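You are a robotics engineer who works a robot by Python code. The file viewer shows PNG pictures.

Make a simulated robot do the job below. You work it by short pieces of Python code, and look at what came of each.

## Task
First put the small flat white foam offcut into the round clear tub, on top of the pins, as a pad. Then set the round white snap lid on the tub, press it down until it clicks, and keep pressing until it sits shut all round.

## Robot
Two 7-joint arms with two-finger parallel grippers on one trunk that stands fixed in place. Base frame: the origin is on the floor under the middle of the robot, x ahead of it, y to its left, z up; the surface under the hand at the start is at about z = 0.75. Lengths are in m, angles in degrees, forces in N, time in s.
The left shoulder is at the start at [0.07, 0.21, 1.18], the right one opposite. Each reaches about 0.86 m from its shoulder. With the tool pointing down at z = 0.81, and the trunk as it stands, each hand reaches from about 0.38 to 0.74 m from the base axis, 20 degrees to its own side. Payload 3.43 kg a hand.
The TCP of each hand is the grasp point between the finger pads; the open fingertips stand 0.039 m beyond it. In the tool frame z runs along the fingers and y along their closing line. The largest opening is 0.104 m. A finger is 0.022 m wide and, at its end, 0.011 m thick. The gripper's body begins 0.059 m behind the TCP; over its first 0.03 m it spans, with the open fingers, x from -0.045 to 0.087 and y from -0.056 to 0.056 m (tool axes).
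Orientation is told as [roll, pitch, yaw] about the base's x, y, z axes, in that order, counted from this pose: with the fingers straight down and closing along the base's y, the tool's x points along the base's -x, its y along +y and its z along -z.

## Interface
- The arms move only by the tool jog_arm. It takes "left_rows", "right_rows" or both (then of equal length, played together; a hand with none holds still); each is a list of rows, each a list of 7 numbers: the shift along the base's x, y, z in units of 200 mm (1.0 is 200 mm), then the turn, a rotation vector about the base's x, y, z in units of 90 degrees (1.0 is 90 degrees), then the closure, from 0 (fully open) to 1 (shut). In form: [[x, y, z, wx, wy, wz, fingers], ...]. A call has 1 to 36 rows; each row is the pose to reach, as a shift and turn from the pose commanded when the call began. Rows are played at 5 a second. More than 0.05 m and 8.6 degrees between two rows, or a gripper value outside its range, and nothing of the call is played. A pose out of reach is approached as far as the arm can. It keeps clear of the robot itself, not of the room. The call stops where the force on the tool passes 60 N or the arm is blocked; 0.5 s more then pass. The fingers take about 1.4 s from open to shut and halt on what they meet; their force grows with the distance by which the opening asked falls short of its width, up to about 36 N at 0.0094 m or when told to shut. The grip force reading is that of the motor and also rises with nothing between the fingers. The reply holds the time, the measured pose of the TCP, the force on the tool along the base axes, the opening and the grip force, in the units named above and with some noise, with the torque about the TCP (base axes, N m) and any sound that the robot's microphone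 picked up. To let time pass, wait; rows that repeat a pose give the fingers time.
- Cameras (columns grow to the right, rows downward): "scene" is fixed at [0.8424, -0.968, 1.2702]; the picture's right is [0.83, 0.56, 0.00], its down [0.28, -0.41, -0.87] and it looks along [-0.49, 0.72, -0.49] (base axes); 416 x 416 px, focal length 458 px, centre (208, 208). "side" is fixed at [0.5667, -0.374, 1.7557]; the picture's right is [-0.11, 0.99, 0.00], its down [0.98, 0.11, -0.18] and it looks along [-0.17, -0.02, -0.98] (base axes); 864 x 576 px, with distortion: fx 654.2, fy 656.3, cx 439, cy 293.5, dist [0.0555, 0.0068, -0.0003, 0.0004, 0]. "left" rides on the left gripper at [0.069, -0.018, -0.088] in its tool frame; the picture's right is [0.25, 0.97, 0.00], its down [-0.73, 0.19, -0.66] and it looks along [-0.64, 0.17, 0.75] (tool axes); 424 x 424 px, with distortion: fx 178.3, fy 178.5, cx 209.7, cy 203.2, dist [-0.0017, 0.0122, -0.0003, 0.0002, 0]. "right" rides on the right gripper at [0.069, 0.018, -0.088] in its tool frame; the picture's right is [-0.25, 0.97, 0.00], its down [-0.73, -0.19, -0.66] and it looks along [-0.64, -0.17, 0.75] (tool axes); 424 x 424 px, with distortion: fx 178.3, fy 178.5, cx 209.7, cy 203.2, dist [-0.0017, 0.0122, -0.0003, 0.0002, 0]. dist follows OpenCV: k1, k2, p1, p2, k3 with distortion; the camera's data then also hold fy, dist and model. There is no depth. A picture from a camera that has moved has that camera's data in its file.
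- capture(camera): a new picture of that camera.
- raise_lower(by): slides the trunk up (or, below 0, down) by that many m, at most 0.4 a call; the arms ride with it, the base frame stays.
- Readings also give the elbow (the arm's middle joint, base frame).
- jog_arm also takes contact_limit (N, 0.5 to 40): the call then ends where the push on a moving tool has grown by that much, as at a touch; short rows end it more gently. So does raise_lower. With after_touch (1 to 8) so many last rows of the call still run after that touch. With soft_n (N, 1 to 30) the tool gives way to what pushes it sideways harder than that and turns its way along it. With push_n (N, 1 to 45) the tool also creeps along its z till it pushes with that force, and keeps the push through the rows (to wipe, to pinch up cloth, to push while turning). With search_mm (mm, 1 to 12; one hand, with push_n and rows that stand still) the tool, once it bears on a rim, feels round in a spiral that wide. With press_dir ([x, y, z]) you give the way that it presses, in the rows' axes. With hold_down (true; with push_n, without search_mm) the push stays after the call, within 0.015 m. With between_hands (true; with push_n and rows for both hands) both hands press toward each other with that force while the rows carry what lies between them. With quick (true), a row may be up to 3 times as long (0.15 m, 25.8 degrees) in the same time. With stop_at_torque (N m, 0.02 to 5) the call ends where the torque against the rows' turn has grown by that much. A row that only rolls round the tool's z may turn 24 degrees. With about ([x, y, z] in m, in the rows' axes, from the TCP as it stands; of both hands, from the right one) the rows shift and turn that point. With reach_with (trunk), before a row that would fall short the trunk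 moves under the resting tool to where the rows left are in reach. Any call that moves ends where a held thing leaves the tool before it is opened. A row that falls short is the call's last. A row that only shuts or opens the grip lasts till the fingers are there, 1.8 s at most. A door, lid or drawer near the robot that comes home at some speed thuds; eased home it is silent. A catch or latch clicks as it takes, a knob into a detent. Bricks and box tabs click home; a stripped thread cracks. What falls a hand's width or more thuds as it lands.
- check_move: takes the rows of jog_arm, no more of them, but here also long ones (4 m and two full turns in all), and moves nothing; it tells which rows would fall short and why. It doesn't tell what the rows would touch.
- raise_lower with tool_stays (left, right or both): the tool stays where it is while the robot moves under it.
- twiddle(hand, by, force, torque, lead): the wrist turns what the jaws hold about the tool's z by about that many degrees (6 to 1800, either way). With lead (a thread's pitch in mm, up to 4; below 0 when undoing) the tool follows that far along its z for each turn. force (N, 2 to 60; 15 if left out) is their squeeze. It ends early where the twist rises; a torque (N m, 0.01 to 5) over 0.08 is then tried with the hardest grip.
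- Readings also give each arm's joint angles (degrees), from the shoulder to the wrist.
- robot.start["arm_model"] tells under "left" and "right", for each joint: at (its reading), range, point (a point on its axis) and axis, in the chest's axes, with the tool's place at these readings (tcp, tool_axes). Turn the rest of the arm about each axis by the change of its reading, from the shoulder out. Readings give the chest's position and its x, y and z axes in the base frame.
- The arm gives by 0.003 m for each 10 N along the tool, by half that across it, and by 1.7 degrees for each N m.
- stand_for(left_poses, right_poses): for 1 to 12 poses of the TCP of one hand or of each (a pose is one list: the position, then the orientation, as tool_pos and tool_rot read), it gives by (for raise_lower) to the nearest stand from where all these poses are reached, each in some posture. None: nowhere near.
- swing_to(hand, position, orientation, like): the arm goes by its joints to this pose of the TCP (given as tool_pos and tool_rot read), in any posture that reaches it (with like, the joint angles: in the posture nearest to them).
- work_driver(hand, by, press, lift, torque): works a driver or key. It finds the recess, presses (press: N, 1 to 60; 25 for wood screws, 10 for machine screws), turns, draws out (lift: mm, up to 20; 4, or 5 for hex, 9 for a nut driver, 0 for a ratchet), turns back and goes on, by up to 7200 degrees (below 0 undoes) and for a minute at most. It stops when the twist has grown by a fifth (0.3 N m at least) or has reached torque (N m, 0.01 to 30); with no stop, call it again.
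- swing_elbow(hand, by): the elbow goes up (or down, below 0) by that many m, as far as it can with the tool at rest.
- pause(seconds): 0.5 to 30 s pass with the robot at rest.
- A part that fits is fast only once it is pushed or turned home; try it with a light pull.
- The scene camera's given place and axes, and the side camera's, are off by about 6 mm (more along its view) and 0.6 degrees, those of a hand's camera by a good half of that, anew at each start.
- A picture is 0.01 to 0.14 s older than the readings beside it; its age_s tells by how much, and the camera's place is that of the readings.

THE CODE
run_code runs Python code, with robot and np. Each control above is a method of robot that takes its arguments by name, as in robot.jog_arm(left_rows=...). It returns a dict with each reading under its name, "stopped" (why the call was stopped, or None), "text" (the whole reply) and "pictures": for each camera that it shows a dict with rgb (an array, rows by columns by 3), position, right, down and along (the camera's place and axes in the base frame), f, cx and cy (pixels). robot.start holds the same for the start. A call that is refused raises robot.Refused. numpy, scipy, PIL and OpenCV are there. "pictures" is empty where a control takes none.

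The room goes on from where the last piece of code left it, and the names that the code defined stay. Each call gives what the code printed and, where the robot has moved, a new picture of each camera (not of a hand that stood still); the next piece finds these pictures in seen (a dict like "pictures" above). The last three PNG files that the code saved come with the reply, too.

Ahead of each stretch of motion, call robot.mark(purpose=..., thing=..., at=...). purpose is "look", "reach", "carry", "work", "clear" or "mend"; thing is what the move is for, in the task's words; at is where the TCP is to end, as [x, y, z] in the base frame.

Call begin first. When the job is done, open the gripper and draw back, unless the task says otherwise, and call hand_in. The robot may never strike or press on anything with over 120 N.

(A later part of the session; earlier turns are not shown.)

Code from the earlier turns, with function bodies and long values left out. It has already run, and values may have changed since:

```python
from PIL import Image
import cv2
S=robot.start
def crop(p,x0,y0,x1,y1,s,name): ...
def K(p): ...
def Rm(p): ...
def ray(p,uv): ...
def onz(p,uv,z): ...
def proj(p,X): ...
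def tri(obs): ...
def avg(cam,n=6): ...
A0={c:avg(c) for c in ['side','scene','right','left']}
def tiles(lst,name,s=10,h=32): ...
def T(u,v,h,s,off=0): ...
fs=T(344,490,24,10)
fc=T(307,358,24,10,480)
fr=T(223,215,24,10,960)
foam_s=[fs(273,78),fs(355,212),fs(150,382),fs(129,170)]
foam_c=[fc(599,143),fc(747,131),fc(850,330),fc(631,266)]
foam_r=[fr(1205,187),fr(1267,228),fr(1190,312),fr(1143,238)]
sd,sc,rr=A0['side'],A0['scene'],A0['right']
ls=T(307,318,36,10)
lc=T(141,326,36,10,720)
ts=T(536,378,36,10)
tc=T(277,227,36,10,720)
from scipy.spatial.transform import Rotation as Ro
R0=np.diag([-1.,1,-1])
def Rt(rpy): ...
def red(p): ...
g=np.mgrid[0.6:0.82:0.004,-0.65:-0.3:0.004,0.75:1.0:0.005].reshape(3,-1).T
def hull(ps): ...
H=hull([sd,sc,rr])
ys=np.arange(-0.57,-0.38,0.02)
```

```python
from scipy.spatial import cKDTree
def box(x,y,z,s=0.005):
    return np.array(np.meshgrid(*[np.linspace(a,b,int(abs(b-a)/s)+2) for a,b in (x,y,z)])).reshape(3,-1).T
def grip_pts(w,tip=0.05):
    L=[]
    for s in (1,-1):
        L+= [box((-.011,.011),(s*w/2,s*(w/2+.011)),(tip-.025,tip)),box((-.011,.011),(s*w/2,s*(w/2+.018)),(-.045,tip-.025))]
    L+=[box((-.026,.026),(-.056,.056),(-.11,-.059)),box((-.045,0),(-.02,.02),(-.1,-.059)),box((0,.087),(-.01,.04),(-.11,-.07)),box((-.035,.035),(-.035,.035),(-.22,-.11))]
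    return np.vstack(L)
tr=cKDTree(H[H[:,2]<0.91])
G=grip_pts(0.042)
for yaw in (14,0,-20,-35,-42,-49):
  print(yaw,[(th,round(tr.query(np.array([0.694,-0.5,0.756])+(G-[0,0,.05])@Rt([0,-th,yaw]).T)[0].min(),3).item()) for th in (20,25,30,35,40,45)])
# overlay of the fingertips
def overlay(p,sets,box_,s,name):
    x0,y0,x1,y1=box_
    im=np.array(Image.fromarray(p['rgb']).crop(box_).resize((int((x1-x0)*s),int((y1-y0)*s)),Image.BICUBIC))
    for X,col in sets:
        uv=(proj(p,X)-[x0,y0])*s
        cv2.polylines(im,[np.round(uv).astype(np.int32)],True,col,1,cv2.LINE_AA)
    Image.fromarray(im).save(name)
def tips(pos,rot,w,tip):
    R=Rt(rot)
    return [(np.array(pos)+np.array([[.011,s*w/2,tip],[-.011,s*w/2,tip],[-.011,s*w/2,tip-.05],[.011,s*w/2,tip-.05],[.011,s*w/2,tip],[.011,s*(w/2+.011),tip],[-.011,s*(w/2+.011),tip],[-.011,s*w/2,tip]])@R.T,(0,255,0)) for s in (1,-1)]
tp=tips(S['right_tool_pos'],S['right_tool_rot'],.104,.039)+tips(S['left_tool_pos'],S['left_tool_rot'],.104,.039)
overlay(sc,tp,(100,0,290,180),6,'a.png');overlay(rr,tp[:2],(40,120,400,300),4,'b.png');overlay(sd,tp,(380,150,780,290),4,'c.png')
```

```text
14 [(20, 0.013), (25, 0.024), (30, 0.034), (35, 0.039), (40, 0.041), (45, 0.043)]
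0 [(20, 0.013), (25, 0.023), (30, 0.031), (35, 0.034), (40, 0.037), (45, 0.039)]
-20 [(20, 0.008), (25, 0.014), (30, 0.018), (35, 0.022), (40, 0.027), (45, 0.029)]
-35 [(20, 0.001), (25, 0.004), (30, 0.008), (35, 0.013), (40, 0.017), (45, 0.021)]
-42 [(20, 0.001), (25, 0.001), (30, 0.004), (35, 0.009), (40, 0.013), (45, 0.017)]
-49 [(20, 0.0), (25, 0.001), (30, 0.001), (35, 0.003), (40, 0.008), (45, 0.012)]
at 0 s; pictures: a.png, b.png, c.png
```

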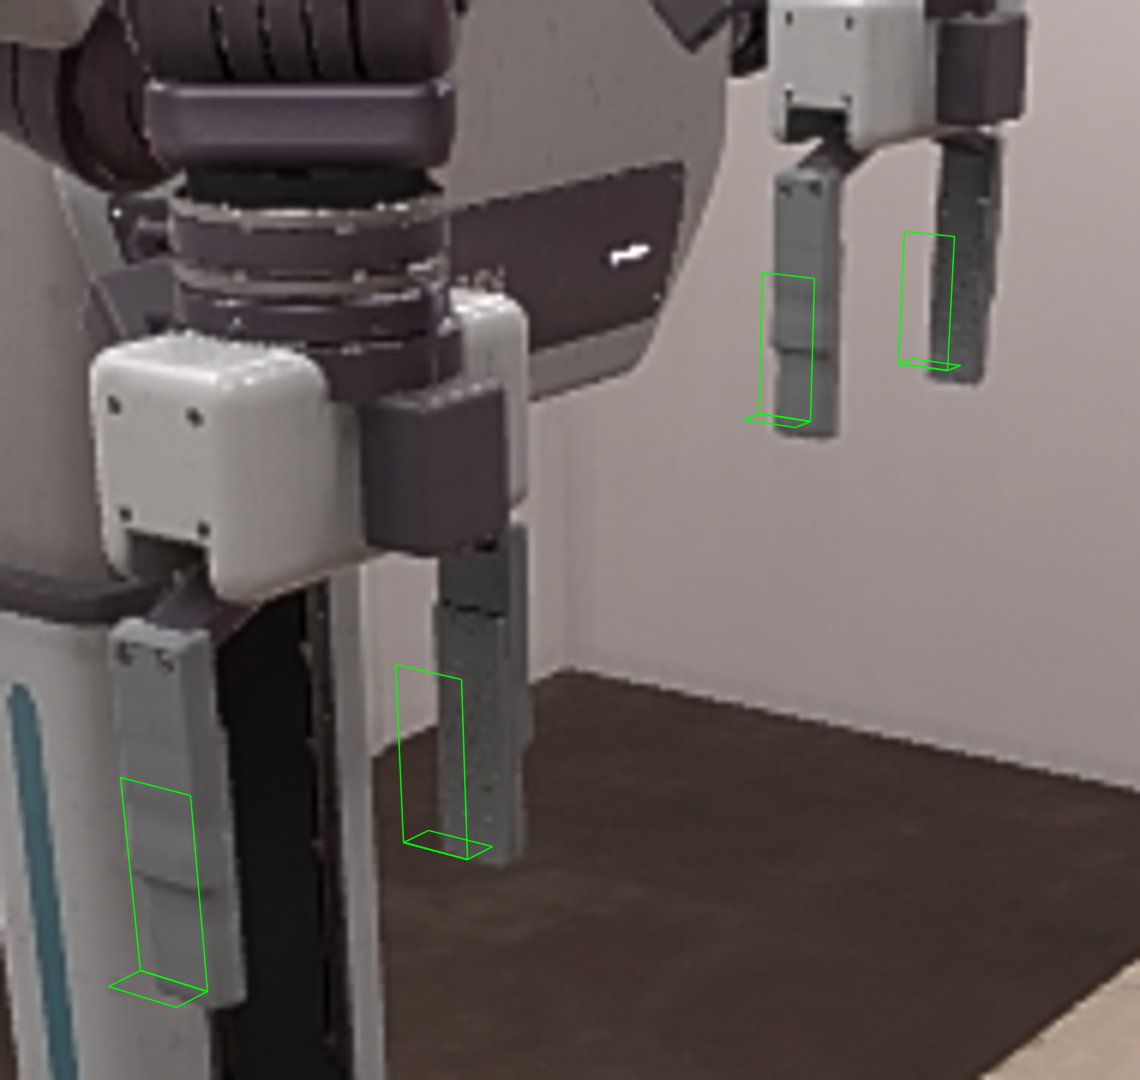

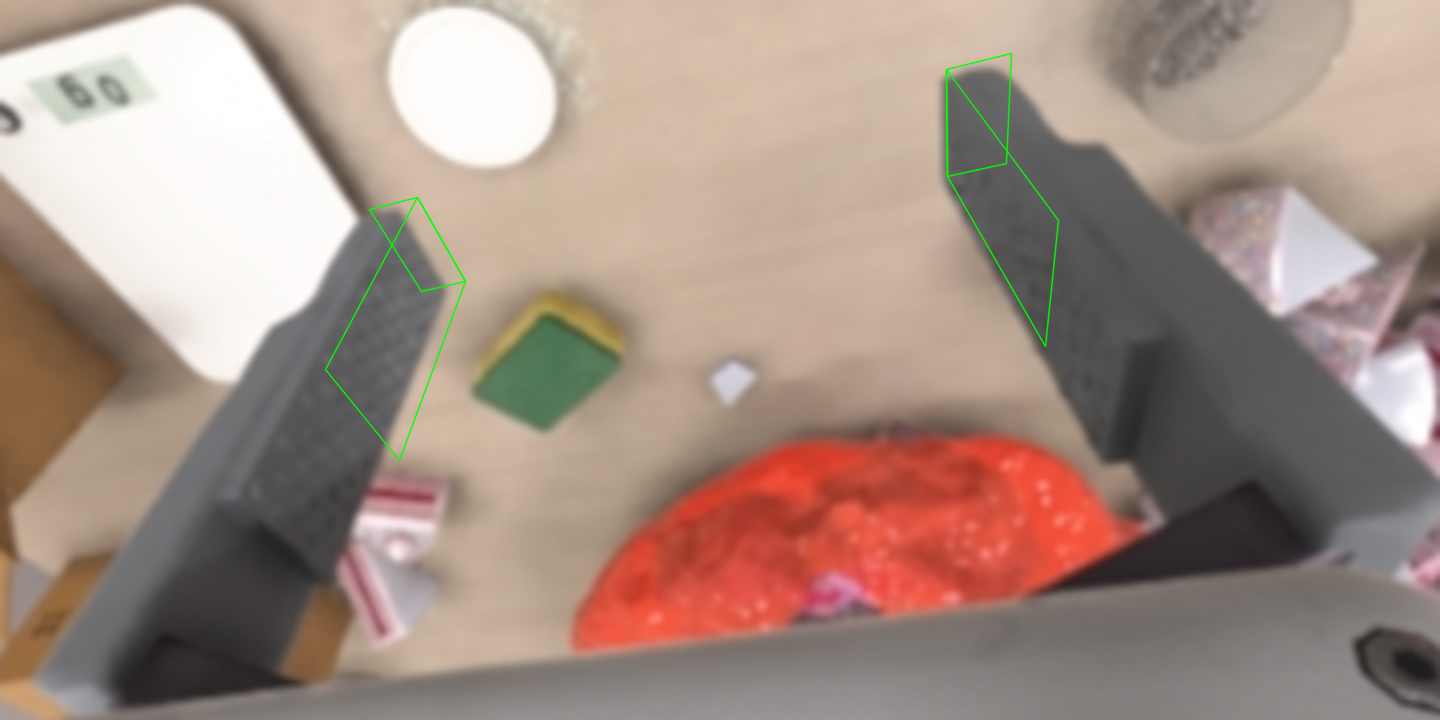

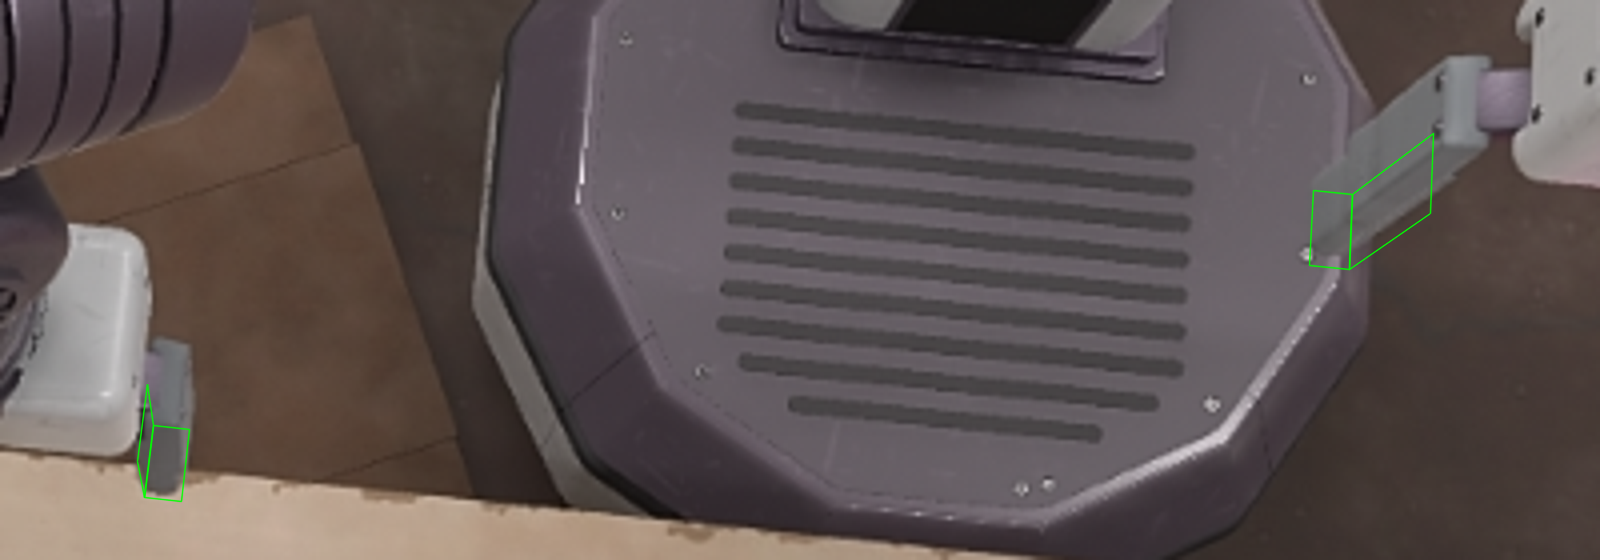

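```python
from scipy.optimize import least_squares
AM=S['arm_model']['right']
def fk(q,dz=0):
    p=np.array(AM['tcp']);R=np.array(AM['tool_axes']).T
    for i in range(6,-1,-1):
        a=np.array(AM['axis'][i]);Q=Ro.from_rotvec(a/np.linalg.norm(a)*np.radians(q[i]-AM['at'][i])).as_matrix();c=np.array(AM['point'][i])
        p=c+Q@(p-c);R=Q@R
    C=np.array(S['chest axes']).T
    return np.array(S['chest position'])+[0,0,dz]+C@p,C@R
rg=np.array(AM['range'])
def ik(p,R,dz,q0):
    def f(q):
        a,b=fk(q,dz);return np.r_[(a-p)*1000,Ro.from_matrix(b@R.T).as_rotvec()*200,(q-q0)*0.005]
    r=least_squares(f,np.clip(q0,rg[:,0]+1,rg[:,1]-1),bounds=(rg[:,0],rg[:,1]));return r.x,np.linalg.norm(r.fun[:6])
for dz in (-.1,-.14,-.18):
  for th in (22,25,28):
    R=Rt([0,-th,12]);p=np.array([0.70,-0.5,0.756])-R[:,2]*0.047
    q,e=ik(p,R,dz,np.array(AM['at']));print(dz,th,q.round(0),round(e,1))
  for p in ([0.51,-0.24,0.82],[0.452,-0.59,0.79]):
    q,e=ik(np.array(p),Rt([0,0,0]),dz,np.array(AM['at']));print('   ',p,q.round(0),round(e,1))
```

```text
-0.1 22 [-66. 145.   1.  63.   2.  27. 135.] 32.3
-0.1 25 [-66. 144.   1.  64.   3.  25. 135.] 28.4
-0.1 28 [-66. 143.   1.  65.   5.  23. 134.] 25.2
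    [0.51, -0.24, 0.82] [-65. 147.  49. 102. -60.  15. 156.] 0.0
    [0.452, -0.59, 0.79] [-54. 126.   7.  74. -41.  32. 110.] 0.0
-0.14 22 [-66. 146.   1.  56.   1.  36. 136.] 14.1
-0.14 25 [-66. 145.   2.  57.   3.  34. 135.] 9.5
-0.14 28 [-66. 143.   2.  58.   5.  32. 135.] 5.4
    [0.51, -0.24, 0.82] [-60. 147.  50. 103. -62.  19. 156.] 0.0
    [0.452, -0.59, 0.79] [-48. 127.   4.  75. -46.  35. 108.] 0.0
-0.18 22 [-66. 147.   2.  48.   1.  46. 136.] 0.4
-0.18 25 [-66. 141.  20.  51. -21.  40. 117.] 0.0
-0.18 28 [-65. 138.  24.  54. -22.  35. 114.] 0.0
    [0.51, -0.24, 0.82] [-56. 147.  51. 102. -66.  24. 155.] 0.0
    [0.452, -0.59, 0.79] [-43. 129.   2.  75. -49.  38. 106.] 0.0
at 0 s; pictures: none, as the robot has not moved
```

```python
for dz in (-.2,-.21,-.23):
  for th in (25,28):
    R=Rt([0,-th,12]);p=np.array([0.70,-0.5,0.756])-R[:,2]*0.047
    q,e=ik(p,R,dz,np.array(AM['at']));print(dz,th,q.round(0),round(e,1))
  for p in ([0.51,-0.24,0.82],[0.51,-0.24,0.92],[0.452,-0.59,0.79]):
    q,e=ik(np.array(p),Rt([0,0,0]),dz,np.array(AM['at']));print('   ',p,q.round(0),round(e,1))
  for yaw in (-30,30):
    q,e=ik(np.array([0.51,-0.24,0.84]),Rt([0,0,yaw]),dz,np.array(AM['at']));print('   ',yaw,q.round(0),round(e,1))
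print(onz(sd,[(250,250),(480,274),(800,305)],.75))
```

```text
-0.2 25 [-64. 141.  21.  50. -24.  42. 115.] 0.0
-0.2 28 [-63. 138.  23.  54. -24.  37. 114.] 0.0
    [0.51, -0.24, 0.82] [-54. 147.  52. 102. -68.  26. 154.] 0.0
    [0.51, -0.24, 0.92] [-48. 147.  62.  94. -84.  34. 145.] 5.0
    [0.452, -0.59, 0.79] [-40. 131.   1.  75. -51.  40. 106.] 0.0
    -30 [-60. 145.  67.  94. -84.  26. 172.] 15.7
    30 [-52. 147.  54. 101. -71.  28. 122.] 0.0
-0.21 25 [-63. 141.  21.  50. -25.  43. 115.] 0.0
-0.21 28 [-62. 139.  22.  54. -24.  38. 114.] 0.0
    [0.51, -0.24, 0.82] [-53. 147.  53. 101. -70.  27. 153.] 0.0
    [0.51, -0.24, 0.92] [-46. 147.  62.  94. -84.  35. 144.] 7.4
    [0.452, -0.59, 0.79] [-39. 131.   0.  75. -51.  41. 105.] 0.0
    -30 [-59. 146.  66.  93. -84.  27. 172.] 14.7
    30 [-52. 147.  55. 100. -73.  29. 121.] 0.0
-0.23 25 [-61. 142.  20.  49. -26.  45. 115.] 0.0
-0.23 28 [-59. 139.  22.  54. -25.  40. 114.] 0.0
    [0.51, -0.24, 0.82] [-52. 147.  55. 100. -73.  29. 151.] 0.0
    [0.51, -0.24, 0.92] [-44. 147.  61.  94. -84.  37. 144.] 12.4
    [0.452, -0.59, 0.79] [-37. 133.  -1.  74. -52.  43. 104.] 0.0
    -30 [-55. 147.  64.  93. -84.  30. 172.] 12.4
    30 [-51. 147.  58.  98. -77.  30. 119.] 0.0
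[[ 0.35284239 -0.69691141  0.75      ]
 [ 0.35083474 -0.33330829  0.75      ]
 [ 0.34540947  0.15700801  0.75      ]]
at 0 s; pictures: none, as the robot has not moved
```

```python
LOG=[]
def show(r):
    global last
    last=r
    print('t',r['time'],'stop',r['stopped'],'pos',r['right_tool_pos'],'rot',r['right_tool_rot'],'F',r['right_force'],'T',r['right_torque'],'w',r['right_width'],'gf',r['right_finger_force'],'q',r['right_joint angles'],'chest',r['chest position'][2])
    for l in r['text'].split('\n'):
        if not l.startswith(('time','left_','right_','trunk','chest')): print('  >',l)
def snap(name,n=4,cams=('side','scene','right')):
    d={c:avg(c,n) for c in cams};d['r']=last;SN[name]=d;return d
SN={'0':dict(A0,r=S)}
robot.mark(purpose='reach',thing='small flat white foam offcut',at=[0.677,-0.505,0.80])
r=robot.raise_lower(by=-0.2);show(r)
A1=snap('1',cams=('side','scene','right','left'))
```

```text
t 3.0 stop None pos [0.401, -0.4702, 0.8352] rot [0.1, 0.1, 0.0] F [-0.4, 0.8, -0.5] T [0.0, 0.05, -0.03] w 0.1041 gf 0.1 q [-19.2, 128.1, 7.0, 108.1, -62.5, 28.6, 124.3] chest 0.9796
at 3 s; pictures: scene, right, left, side
```

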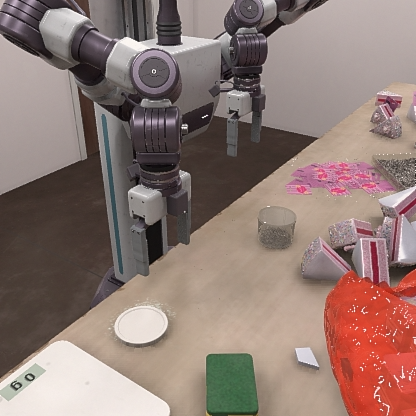

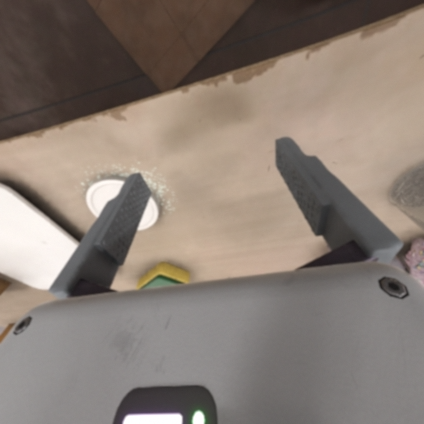

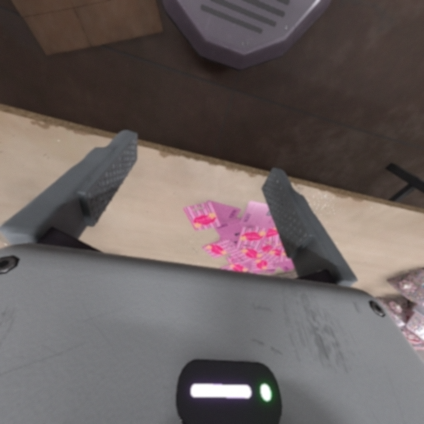

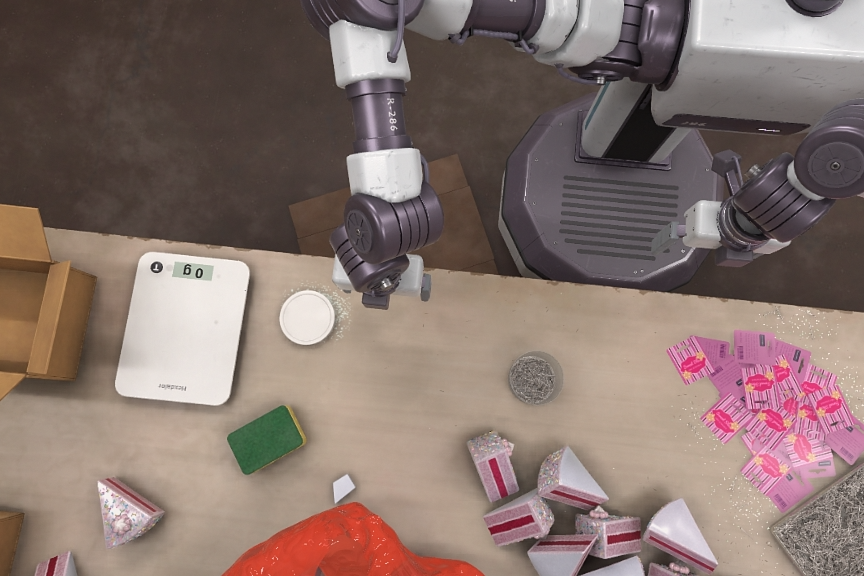

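```python
from scipy.interpolate import CubicSpline, PchipInterpolator
clo=0.0
def cur(): return np.array(last['right_tool_pos']),Rt(last['right_tool_rot'])
def mkrows(wps,n,c0=None):
    # wps: list of (pos, rpy, closure); smooth eased path from the present pose
    p0,Rc=cur()
    V=[np.r_[0,0,0,0,0,0,clo if c0 is None else c0]]
    for p,rpy,c in wps:
        V.append(np.r_[(np.array(p)-p0)/0.2,Ro.from_matrix(Rt(rpy)@Rc.T).as_rotvec(degrees=True)/90,c])
    V=np.array(V);d=np.r_[0,np.cumsum(np.linalg.norm(np.diff(V[:,:6],axis=0)*[1,1,1,.7,.7,.7],axis=1)+1e-6)];d/=d[-1]
    t=np.arange(1,n+1)/n;s=0.8*(0.5-0.5*np.cos(np.pi*t))+0.2*t
    rows=PchipInterpolator(d,V)(s);rows[:,6]=np.clip(rows[:,6],0,1)
    return rows.tolist()
def go(wps,n,check=True,**kw):
    global clo
    rows=mkrows(wps,n)
    if check:
        c=robot.check_move(right_rows=rows);print('check:',c['text'])
        if check=='only': return
    r=robot.jog_arm(right_rows=rows,**kw);clo=rows[-1][6];show(r);return r
wp=[([0.656,-0.509,0.835],[0,-25,12],0.54)]
go(wp,12,check='only')
```

```text
check: every row is in reach
at 3 s; pictures: scene, side
```

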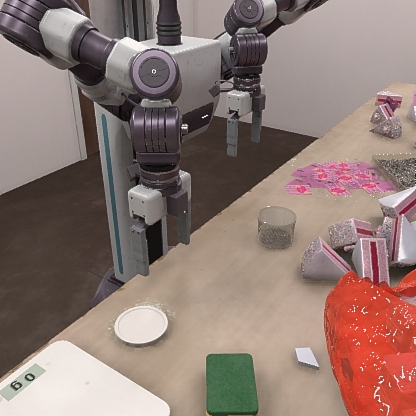

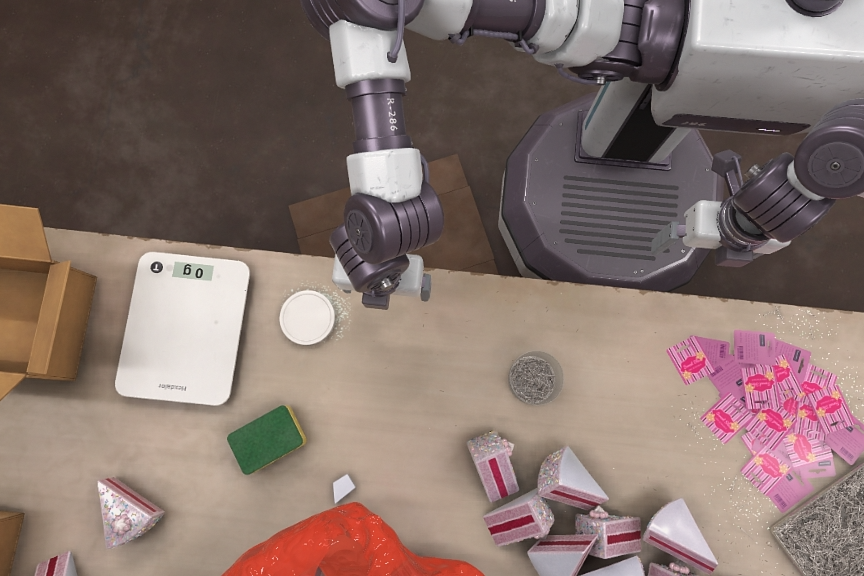

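```python
go(wp,12,check=False)
A2=snap('2')
tp=tips(last['right_tool_pos'],last['right_tool_rot'],last['right_width'],.039)
overlay(A2['scene'],tp,(210,220,370,400),6,'a.png');overlay(A2['right'],tp,(100,60,330,290),5,'b.png');overlay(A2['side'],tp,(270,400,420,540),6,'c.png')
```

```text
t 6.7 stop None pos [0.6564, -0.5084, 0.8368] rot [-0.3, -25.0, 12.1] F [0.5, -0.6, 0.2] T [-0.01, 0.02, 0.01] w 0.049 gf 0.1 q [-54.6, 137.5, 22.3, 58.8, -33.3, 38.4, 109.6] chest 0.9796
  > right joints allow a turn about the tool's z of: [80.0, -310.0]
at 7 s; pictures: scene, right, side, a.png, b.png, c.png
```

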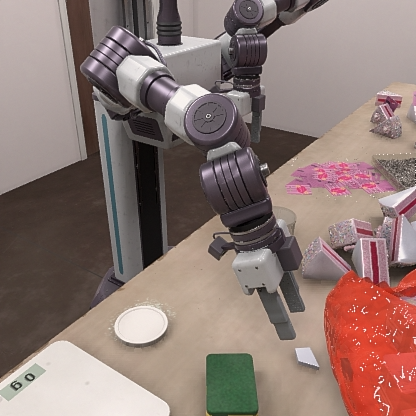

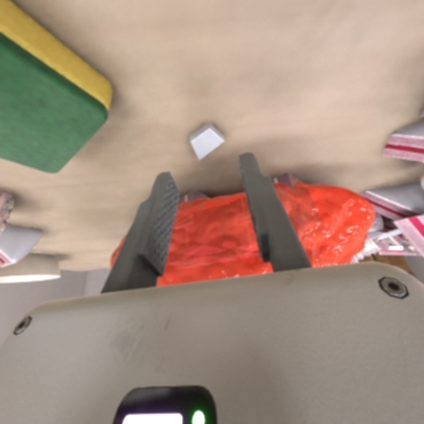

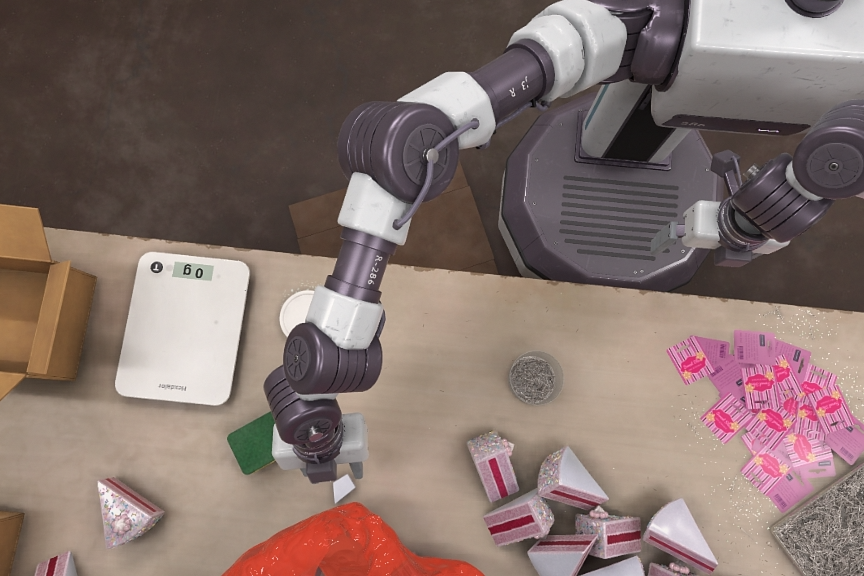

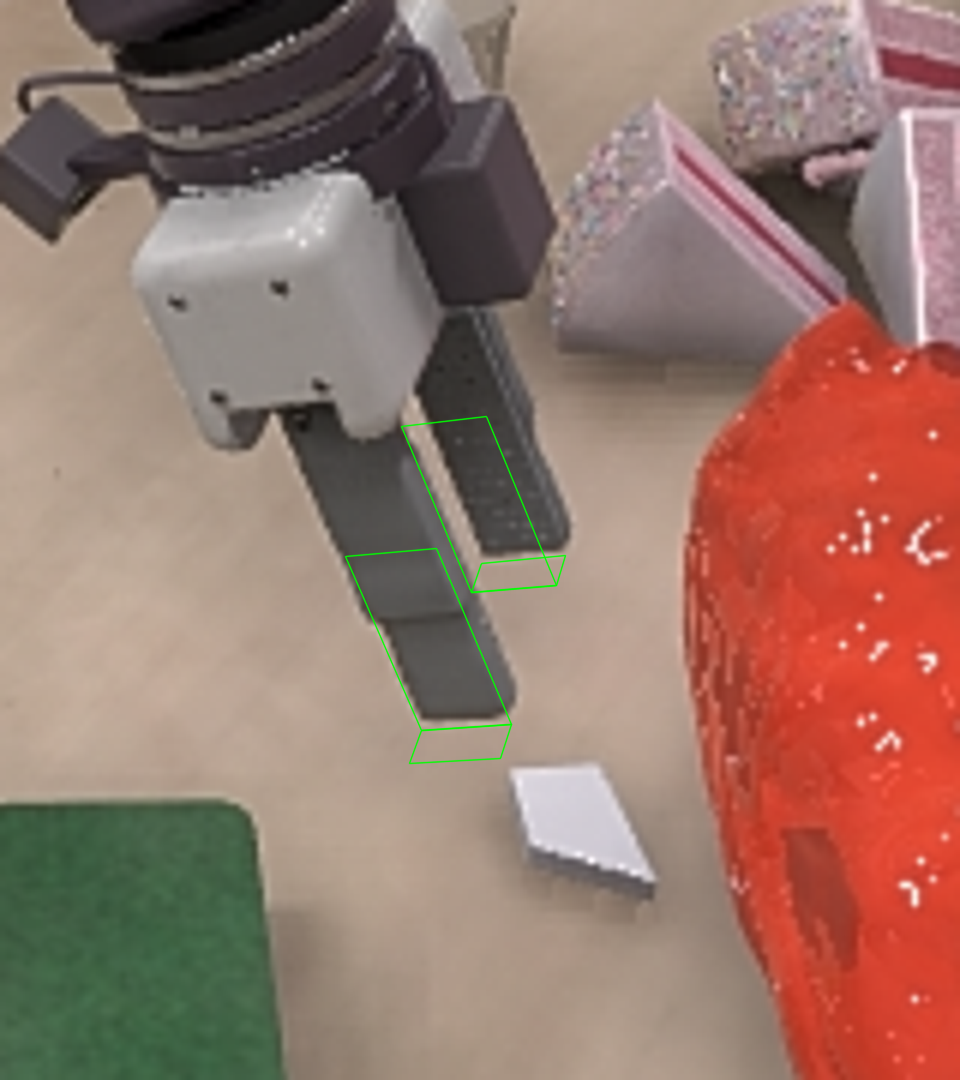

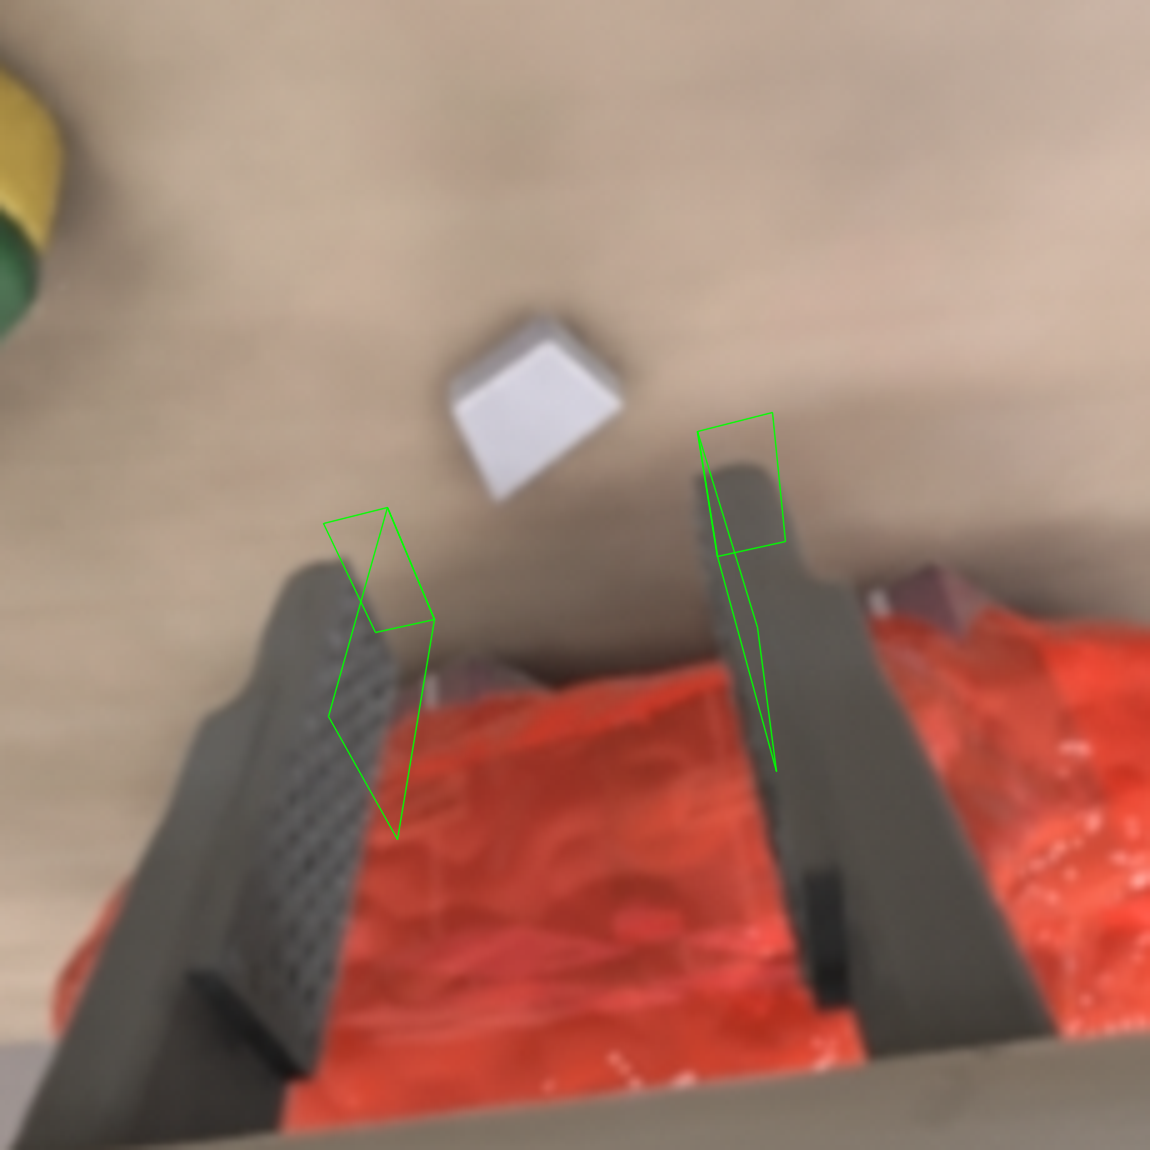

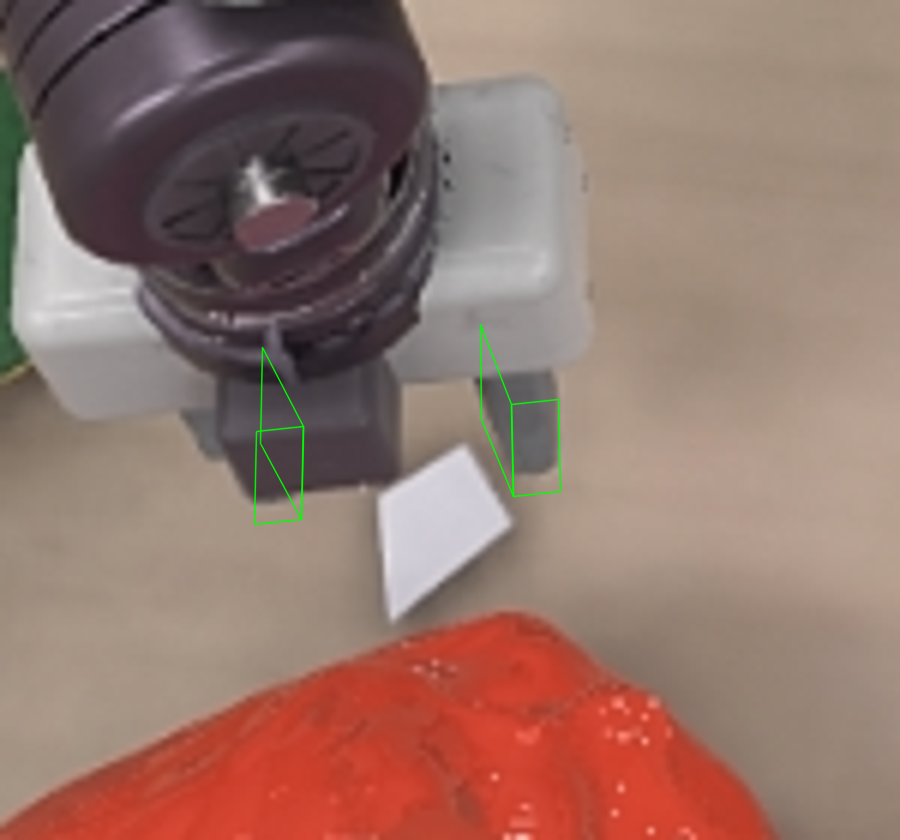

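```python
crop(A1['scene'],115,165,205,285,8,'a.png')
def rect(p,z=0.75,x=(0.33,0.63),y=(-0.66,-0.18),s=0.0005):
    X,Y=np.mgrid[x[0]:x[1]:s,y[0]:y[1]:s]
    uv=proj(p,np.c_[X.ravel(),Y.ravel(),np.full(X.size,z)]).astype(np.float32)-0.5
    return cv2.remap(p['rgb'],uv[:,0].reshape(X.shape),uv[:,1].reshape(X.shape),cv2.INTER_CUBIC)
def enh(a):
    g_=a.astype(np.float32).mean(2);return np.clip(128+6*(g_-cv2.GaussianBlur(g_,(0,0),12)),0,255).astype(np.uint8)
Image.fromarray(np.vstack([enh(rect(sd)),enh(rect(sc))])).save('b.png')
Image.fromarray(np.vstack([enh(rect(rr)),enh(rect(A1['right']))])).save('c.png')
```

```text
at 7 s; pictures: a.png, b.png, c.png
```

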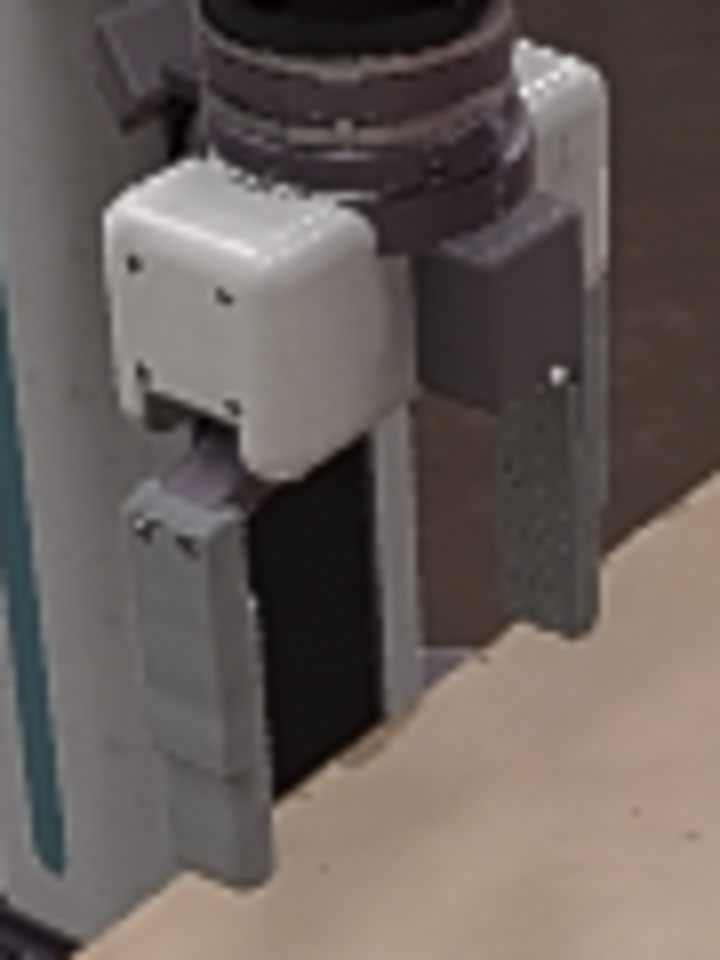

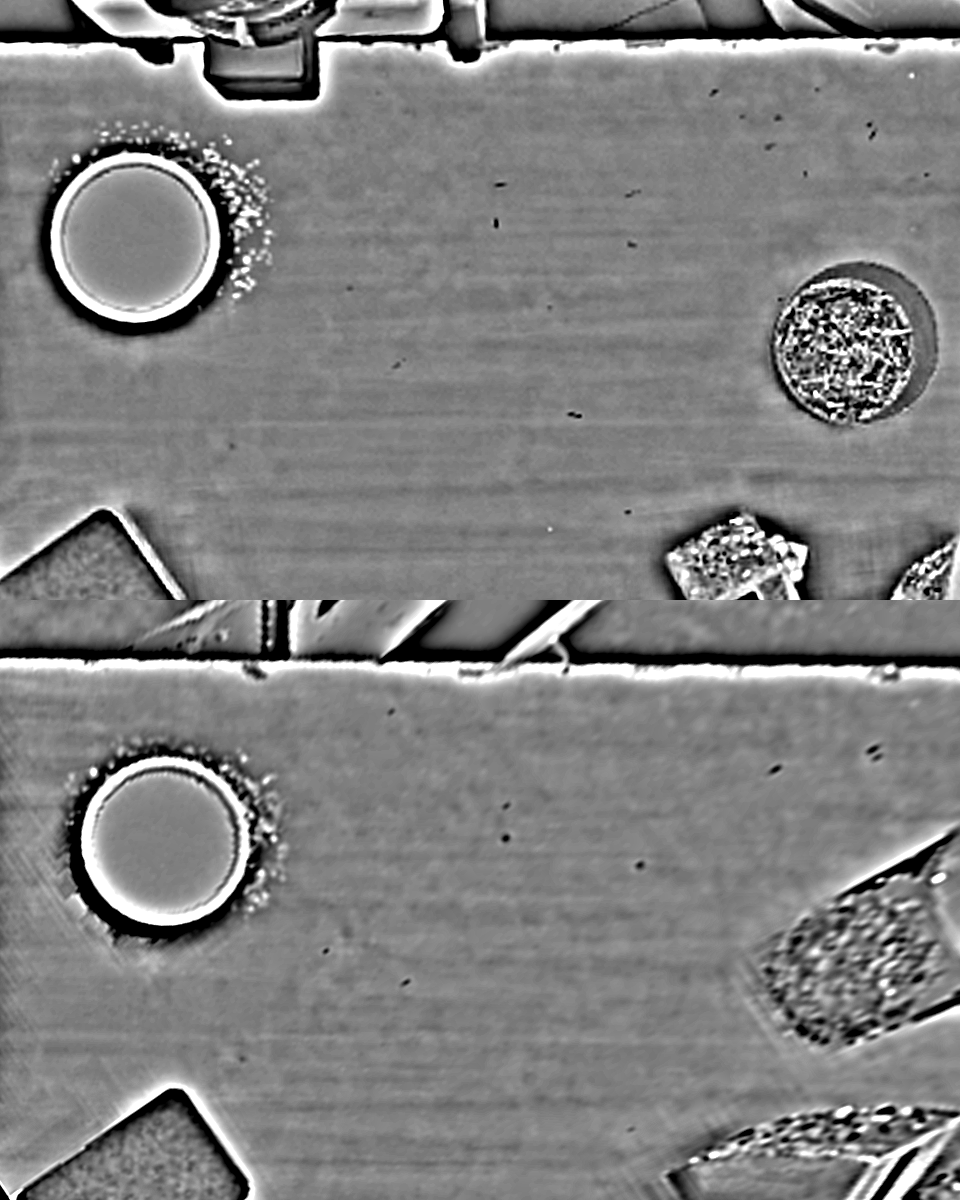

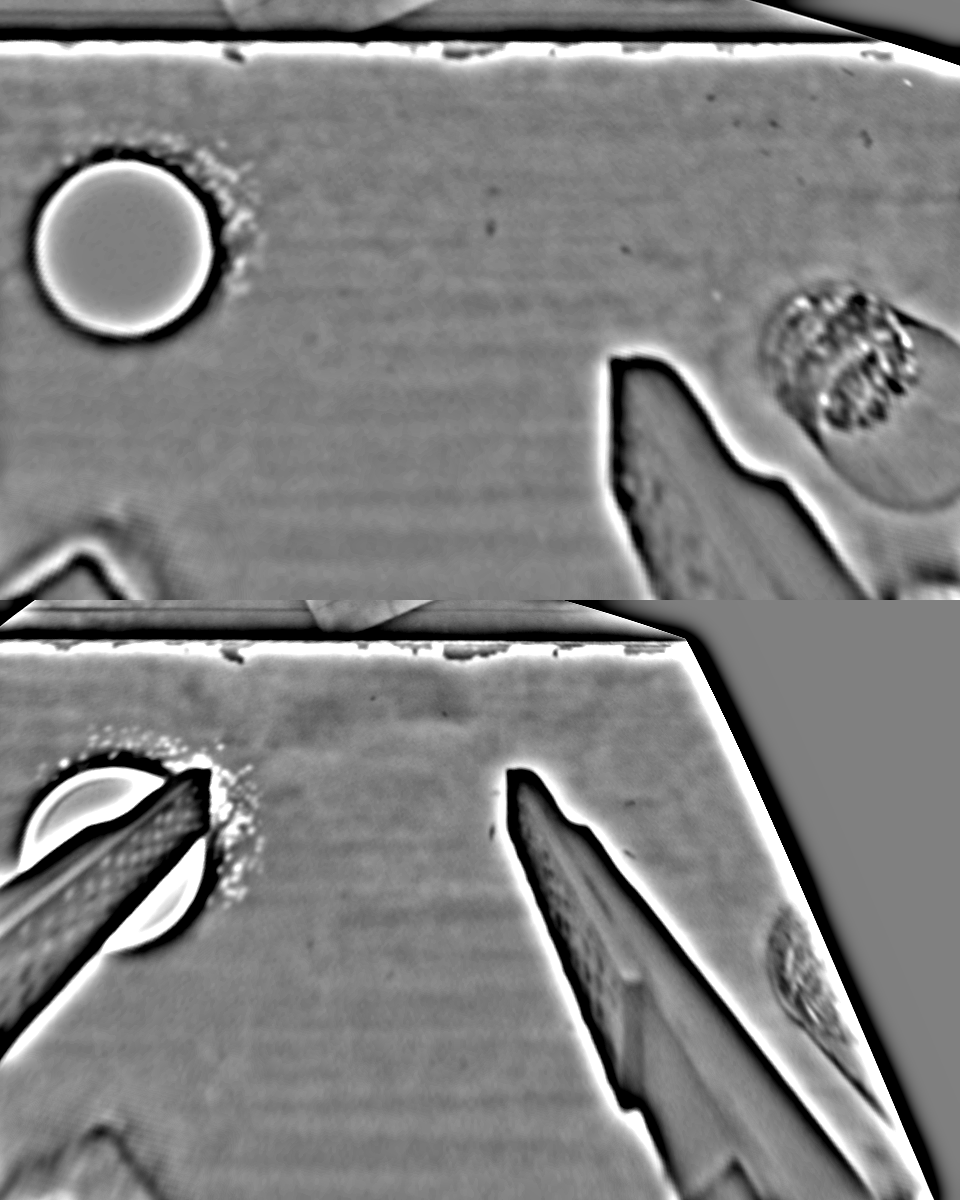

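```python
def rp(p,c,r_): return proj(p,[0.33+r_*0.0005,-0.66+c*0.0005,0.75])[0]
def O(x0,y0,s): return lambda x,y: np.array([x0+x/s,y0+y/s])
PAR={};PRI={}
def par(n,v,sig=None):
    PAR[n]=np.atleast_1d(np.array(v,float));PRI[n]=(PAR[n].copy(),np.ones(len(PAR[n]))*(1.0 if sig is None else np.array(sig)))
par('side',np.zeros(6),[.005,.005,.008,.008,.008,.008]);par('scene',np.zeros(6),[.005,.005,.008,.008,.008,.008]);par('right',np.zeros(6),[.003,.003,.004,.005,.005,.005])
par('zt',.75,.01);par('fh',.006,.003);par('tipo',.039,.001);par('tip49',.028,.01);par('hw',.0105,.0005);par('dw',0,.001);par('padl',.065,.02)
def cam(Q,s,c):
    p=dict(SN[s][c]);d=Q[c];M=Rm(p)
    p['position']=p['position']+d[:3]@M
    M2=Ro.from_rotvec(d[3:]).as_matrix().T@M
    p['right'],p['down'],p['along']=M2
    return p
# tool pose from the hand camera's (averaged) pose
_R=[];_t=[]
for s in SN:
    Rr=Rt(SN[s]['r']['right_tool_rot']);_R.append(Rm(SN[s]['right'])@Rr);_t.append((SN[s]['right']['position']-SN[s]['r']['right_tool_pos'])@Rr)
RCT=Ro.from_matrix(np.mean(_R,0)).as_matrix();TCT=np.mean(_t,0);print(np.round(_t,4))
def toolpose(s):
    p=SN[s]['right'];R=Rm(p).T@RCT;return p['position']-R@TCT,R
def tw(s,x):
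    p,R=toolpose(s);return p+np.array(x)@R.T
OBS=[]
def ob(s,c,uv,fn,sig=0.5): OBS.append((s,c,np.array(uv),fn,sig))
def tabpt(n,lst):
    s,c,uv=lst[0];par(n,onz(SN[s][c],uv,.75)[0,:2])
    for s,c,uv in lst: ob(s,c,uv,lambda Q,n=n:np.r_[Q[n],Q['zt']],0.4)
r1=A1['right']
def sp(n,a=None,b=None,c=None,d=None):
    L=[]
    if a:L.append(('0','side',rp(sd,*a)))
    if b:L.append(('0','scene',rp(sc,b[0],b[1]-600)))
    if c:L.append(('0','right',rp(rr,*c)))
    if d:L.append(('1','right',rp(r1,d[0],d[1]-600)))
    tabpt(n,L)
sp('s1',(496,223),(505,838),(490,228),(492,831));sp('s2',(500,185),(506,805),(493,191));sp('s3',(632,244),(640,865),(625,249),(629,853))
sp('s4',(770,147),(775,769),(765,152));sp('s5',(871,131),(874,752),(866,138));sp('s6',(396,366),(405,983));sp('s7',None,(256,672),(236,56),(234,657));sp('s8',(714,92),None,(711,98));sp('s9',(631,195),None,None,(629,803));sp('s10',(627,512),(631,1129));sp('s11',(232,446),(242,1058))
o=O(100,60,5);foam_r2=[o(549,339),o(625,405),o(498,504),o(452,409)]
for i,n in enumerate('ABCD'):
    par('f'+n,onz(sd,foam_s[i],.756)[0,:2]);fn=lambda Q,n=n:np.r_[Q['f'+n],Q['zt']+Q['fh']]
    ob('0','side',foam_s[i],fn);ob('0','scene',foam_c[i],fn);ob('0','right',foam_r[i],fn,.7);ob('2','right',foam_r2[i],fn)
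ob('0','scene',fc(840,364),lambda Q:np.r_[Q['fC'],Q['zt']]);ob('2','right',o(545,312),lambda Q:np.r_[Q['fA'],Q['zt']],.8)
def fing(s,c,uv,sx,sy,tip,back=0,sig=1.0):
    w=SN[s]['r']['right_width']
    ob(s,c,uv,lambda Q:tw(s,[sx*Q['hw'][0],sy*(w+Q['dw'][0])/2,Q[tip][0]-back*Q['padl'][0]]),sig)
o=O(40,120,4)
fing('0','right',o(401,210),1,-1,'tipo');fing('0','right',o(445,290),-1,-1,'tipo');fing('0','right',o(945,78),1,1,'tipo');fing('0','right',o(946,178),-1,1,'tipo')
fing('0','right',o(1133,345),1,1,'tipo',1,2);fing('0','right',o(1105,460),-1,1,'tipo',1,2);fing('0','right',o(232,497),1,-1,'tipo',1,2.5)
o=O(100,60,5)
fing('2','right',o(345,557),1,-1,'tip49');fing('2','right',o(398,662),-1,-1,'tip49');fing('2','right',o(697,475),1,1,'tip49')
fing('2','right',o(805,878),1,1,'tip49',1,2);fing('2','right',o(815,1005),-1,1,'tip49',1,2)
o=O(210,220,6);fing('2','scene',o(483,555),1,1,'tip49',0,.7);fing('2','scene',o(562,550),-1,1,'tip49',0,.7);fing('2','scene',o(517,690),-1,-1,'tip49')
scr={'2':[o(178,302),o(279,288),o(219,397),o(320,385)]}
o=O(100,40,7);fing('0','scene',o(519,714),1,1,'tipo',0,.7);fing('0','scene',o(592,731),-1,1,'tipo',0,.7);fing('0','scene',o(287,884),-1,-1,'tipo')
scr['0']=[o(133,191),o(227,205),o(146,319),o(238,338)]
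o=O(115,165,8);fing('1','scene',o(508,616),1,1,'tipo');fing('1','scene',o(574,641),-1,1,'tipo');fing('1','scene',o(273,868),-1,-1,'tipo')
scr['1']=[o(133,262),o(224,295),o(143,372),o(233,406)]
par('scr',[.014,-.056,-.09,-.065],[.01,.003,.02,.02])
def screws(s,L):
    for i,uv in enumerate(L):
        ob(s,'scene',uv,lambda Q,s=s,i=i:tw(s,[Q['scr'][0]*(1,-1)[i%2],Q['scr'][1],Q['scr'][2+i//2]]),.4)
for s in scr: screws(s,scr[s])
EXTRA=[]
def solve(verbose=True):
    names=list(PAR);ix=np.cumsum([0]+[len(PAR[n]) for n in names])
    un=lambda x:{n:x[ix[i]:ix[i+1]] for i,n in enumerate(names)}
    def f(x):
        Q=un(x);C={};res=[]
        for s,c,uv,fn,sig in OBS:
            if (s,c) not in C: C[s,c]=cam(Q,s,c)
            res.append((proj(C[s,c],fn(Q))[0]-uv)/sig)
        for e in EXTRA: res.append(e(Q))
        for n in names: res.append((Q[n]-PRI[n][0])/PRI[n][1])
        return np.concatenate(res)
    r=least_squares(f,np.concatenate([PAR[n] for n in names]),x_scale=0.003,loss='soft_l1',f_scale=1.5,max_nfev=30)
    Q=un(r.x);PAR.update(Q);sg=un(np.sqrt(np.diag(np.linalg.inv(r.jac.T@r.jac))))
    e=r.fun[:2*len(OBS)].reshape(-1,2)
    print('rms',np.sqrt((e**2).mean()).round(2),[(i,OBS[i][0],OBS[i][1],e[i].round(1).tolist()) for i in np.where(abs(e).max(1)>2.2)[0]])
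    for n in names:
        if not(n[0]=='s' and n[1:].isdigit()): print(n,Q[n].round(4),sg[n].round(4))
    return Q
np.set_printoptions(suppress=True,linewidth=160)
Q=solve()
```

```text
[[ 0.0698  0.0183 -0.0878]
 [ 0.0692  0.0184 -0.0887]
 [ 0.0696  0.017  -0.0884]]
rms 0.41 []
side [-0.0002  0.0005  0.0021 -0.0013 -0.0007  0.0035] [0.0042 0.0042 0.002  0.0042 0.0041 0.0021]
scene [-0.0052  0.0002 -0.0091  0.0026 -0.0046 -0.0032] [0.0018 0.002  0.0012 0.0023 0.0023 0.0013]
right [ 0.0021 -0.002   0.002   0.      0.0025 -0.0004] [0.0004 0.0007 0.0009 0.0016 0.002  0.002 ]
zt [0.751] [0.001]
fh [0.0073] [0.0005]
tipo [0.0384] [0.0009]
tip49 [0.0284] [0.001]
hw [0.0103] [0.0002]
dw [0.0019] [0.0006]
padl [0.0692] [0.0007]
fA [ 0.6726 -0.4993] [0.0006 0.0004]
fB [ 0.6901 -0.4847] [0.0007 0.0005]
fC [ 0.7168 -0.5115] [0.0006 0.0005]
fD [ 0.687  -0.5184] [0.0007 0.0005]
scr [ 0.0119 -0.0556 -0.1026 -0.0781] [0.0002 0.0008 0.001  0.001 ]
at 7 s; pictures: none, as the robot has not moved
```

```python
G=grip_pts(0.04,0.027)
for th in (25,28):
    R=Rt([0,-th,13]);pg=np.array([0.6908,-0.5010,0.751])-R@[0.0105,0,0.026]
    print(th,pg,tr.query(pg+G@R.T)[0].min())
    go([(pg-[0,0,.003],[0,-th,13],0.63)],6,check='only')
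    print(ik(pg,R,-.2,np.array(last['right_joint angles'])))
```

```text
25 [ 0.68936588 -0.50133109  0.77900149] 0.00688142977501301
check: every row is in reach
(array([-66.        , 145.68114511,   3.14866133,  49.18865687,   2.19688401,  43.39449533, 135.38933036]), np.float64(0.6445307022230498))
28 [ 0.68793992 -0.5016603   0.77888609] 0.012153395164892266
check: every row is in reach
(array([-66.        , 140.2628588 ,  19.31914661,  51.59005639, -16.06700301,  38.60311446, 118.73341696]), np.float64(0.001693269922627077))
at 7 s; pictures: scene, side
```

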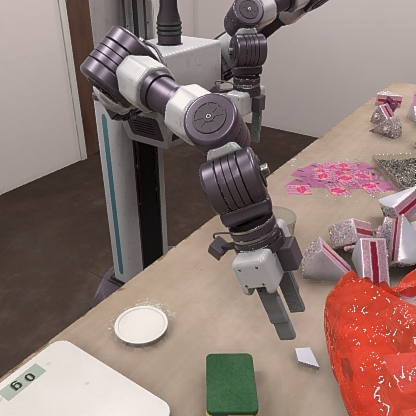

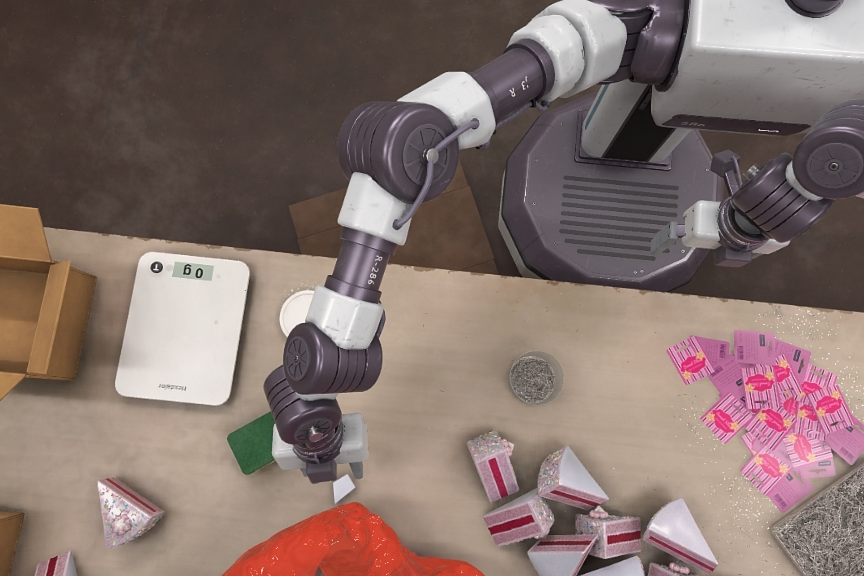

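```python
R=Rt([0,-30,13]);pg=np.array([0.6912,-0.5009,0.751])-R@[0.0105,0,0.0265]
robot.mark(purpose='reach',thing='small flat white foam offcut',at=pg.round(3).tolist())
go([(pg+[0,0,.0025],[0,-30,13],0.615)],7)
print(pg)
A3=snap('3')
tp=tips(last['right_tool_pos'],last['right_tool_rot'],last['right_width'],.0265)+[(np.array([np.r_[Q['f'+n],.7583] for n in 'ABCD']),(0,0,255))]
overlay(cam(Q,'3','scene'),tp,(270,310,350,390),10,'a.png');overlay(cam(Q,'3','right'),tp,(150,110,270,230),8,'b.png')
```

```text
check: every row is in reach
t 8.6 stop None pos [0.6859, -0.5015, 0.7806] rot [0.2, -29.7, 12.9] F [-0.2, -0.9, 0.0] T [0.0, 0.01, 0.0] w 0.0401 gf 0.0 q [-65.3, 136.4, 28.1, 54.6, -24.6, 34.2, 110.9] chest 0.9795
  > right joints allow a turn about the tool's z of: [60.0, -320.0]
[ 0.6871498  -0.50183506  0.77919967]
at 9 s; pictures: scene, right, side, a.png, b.png
```

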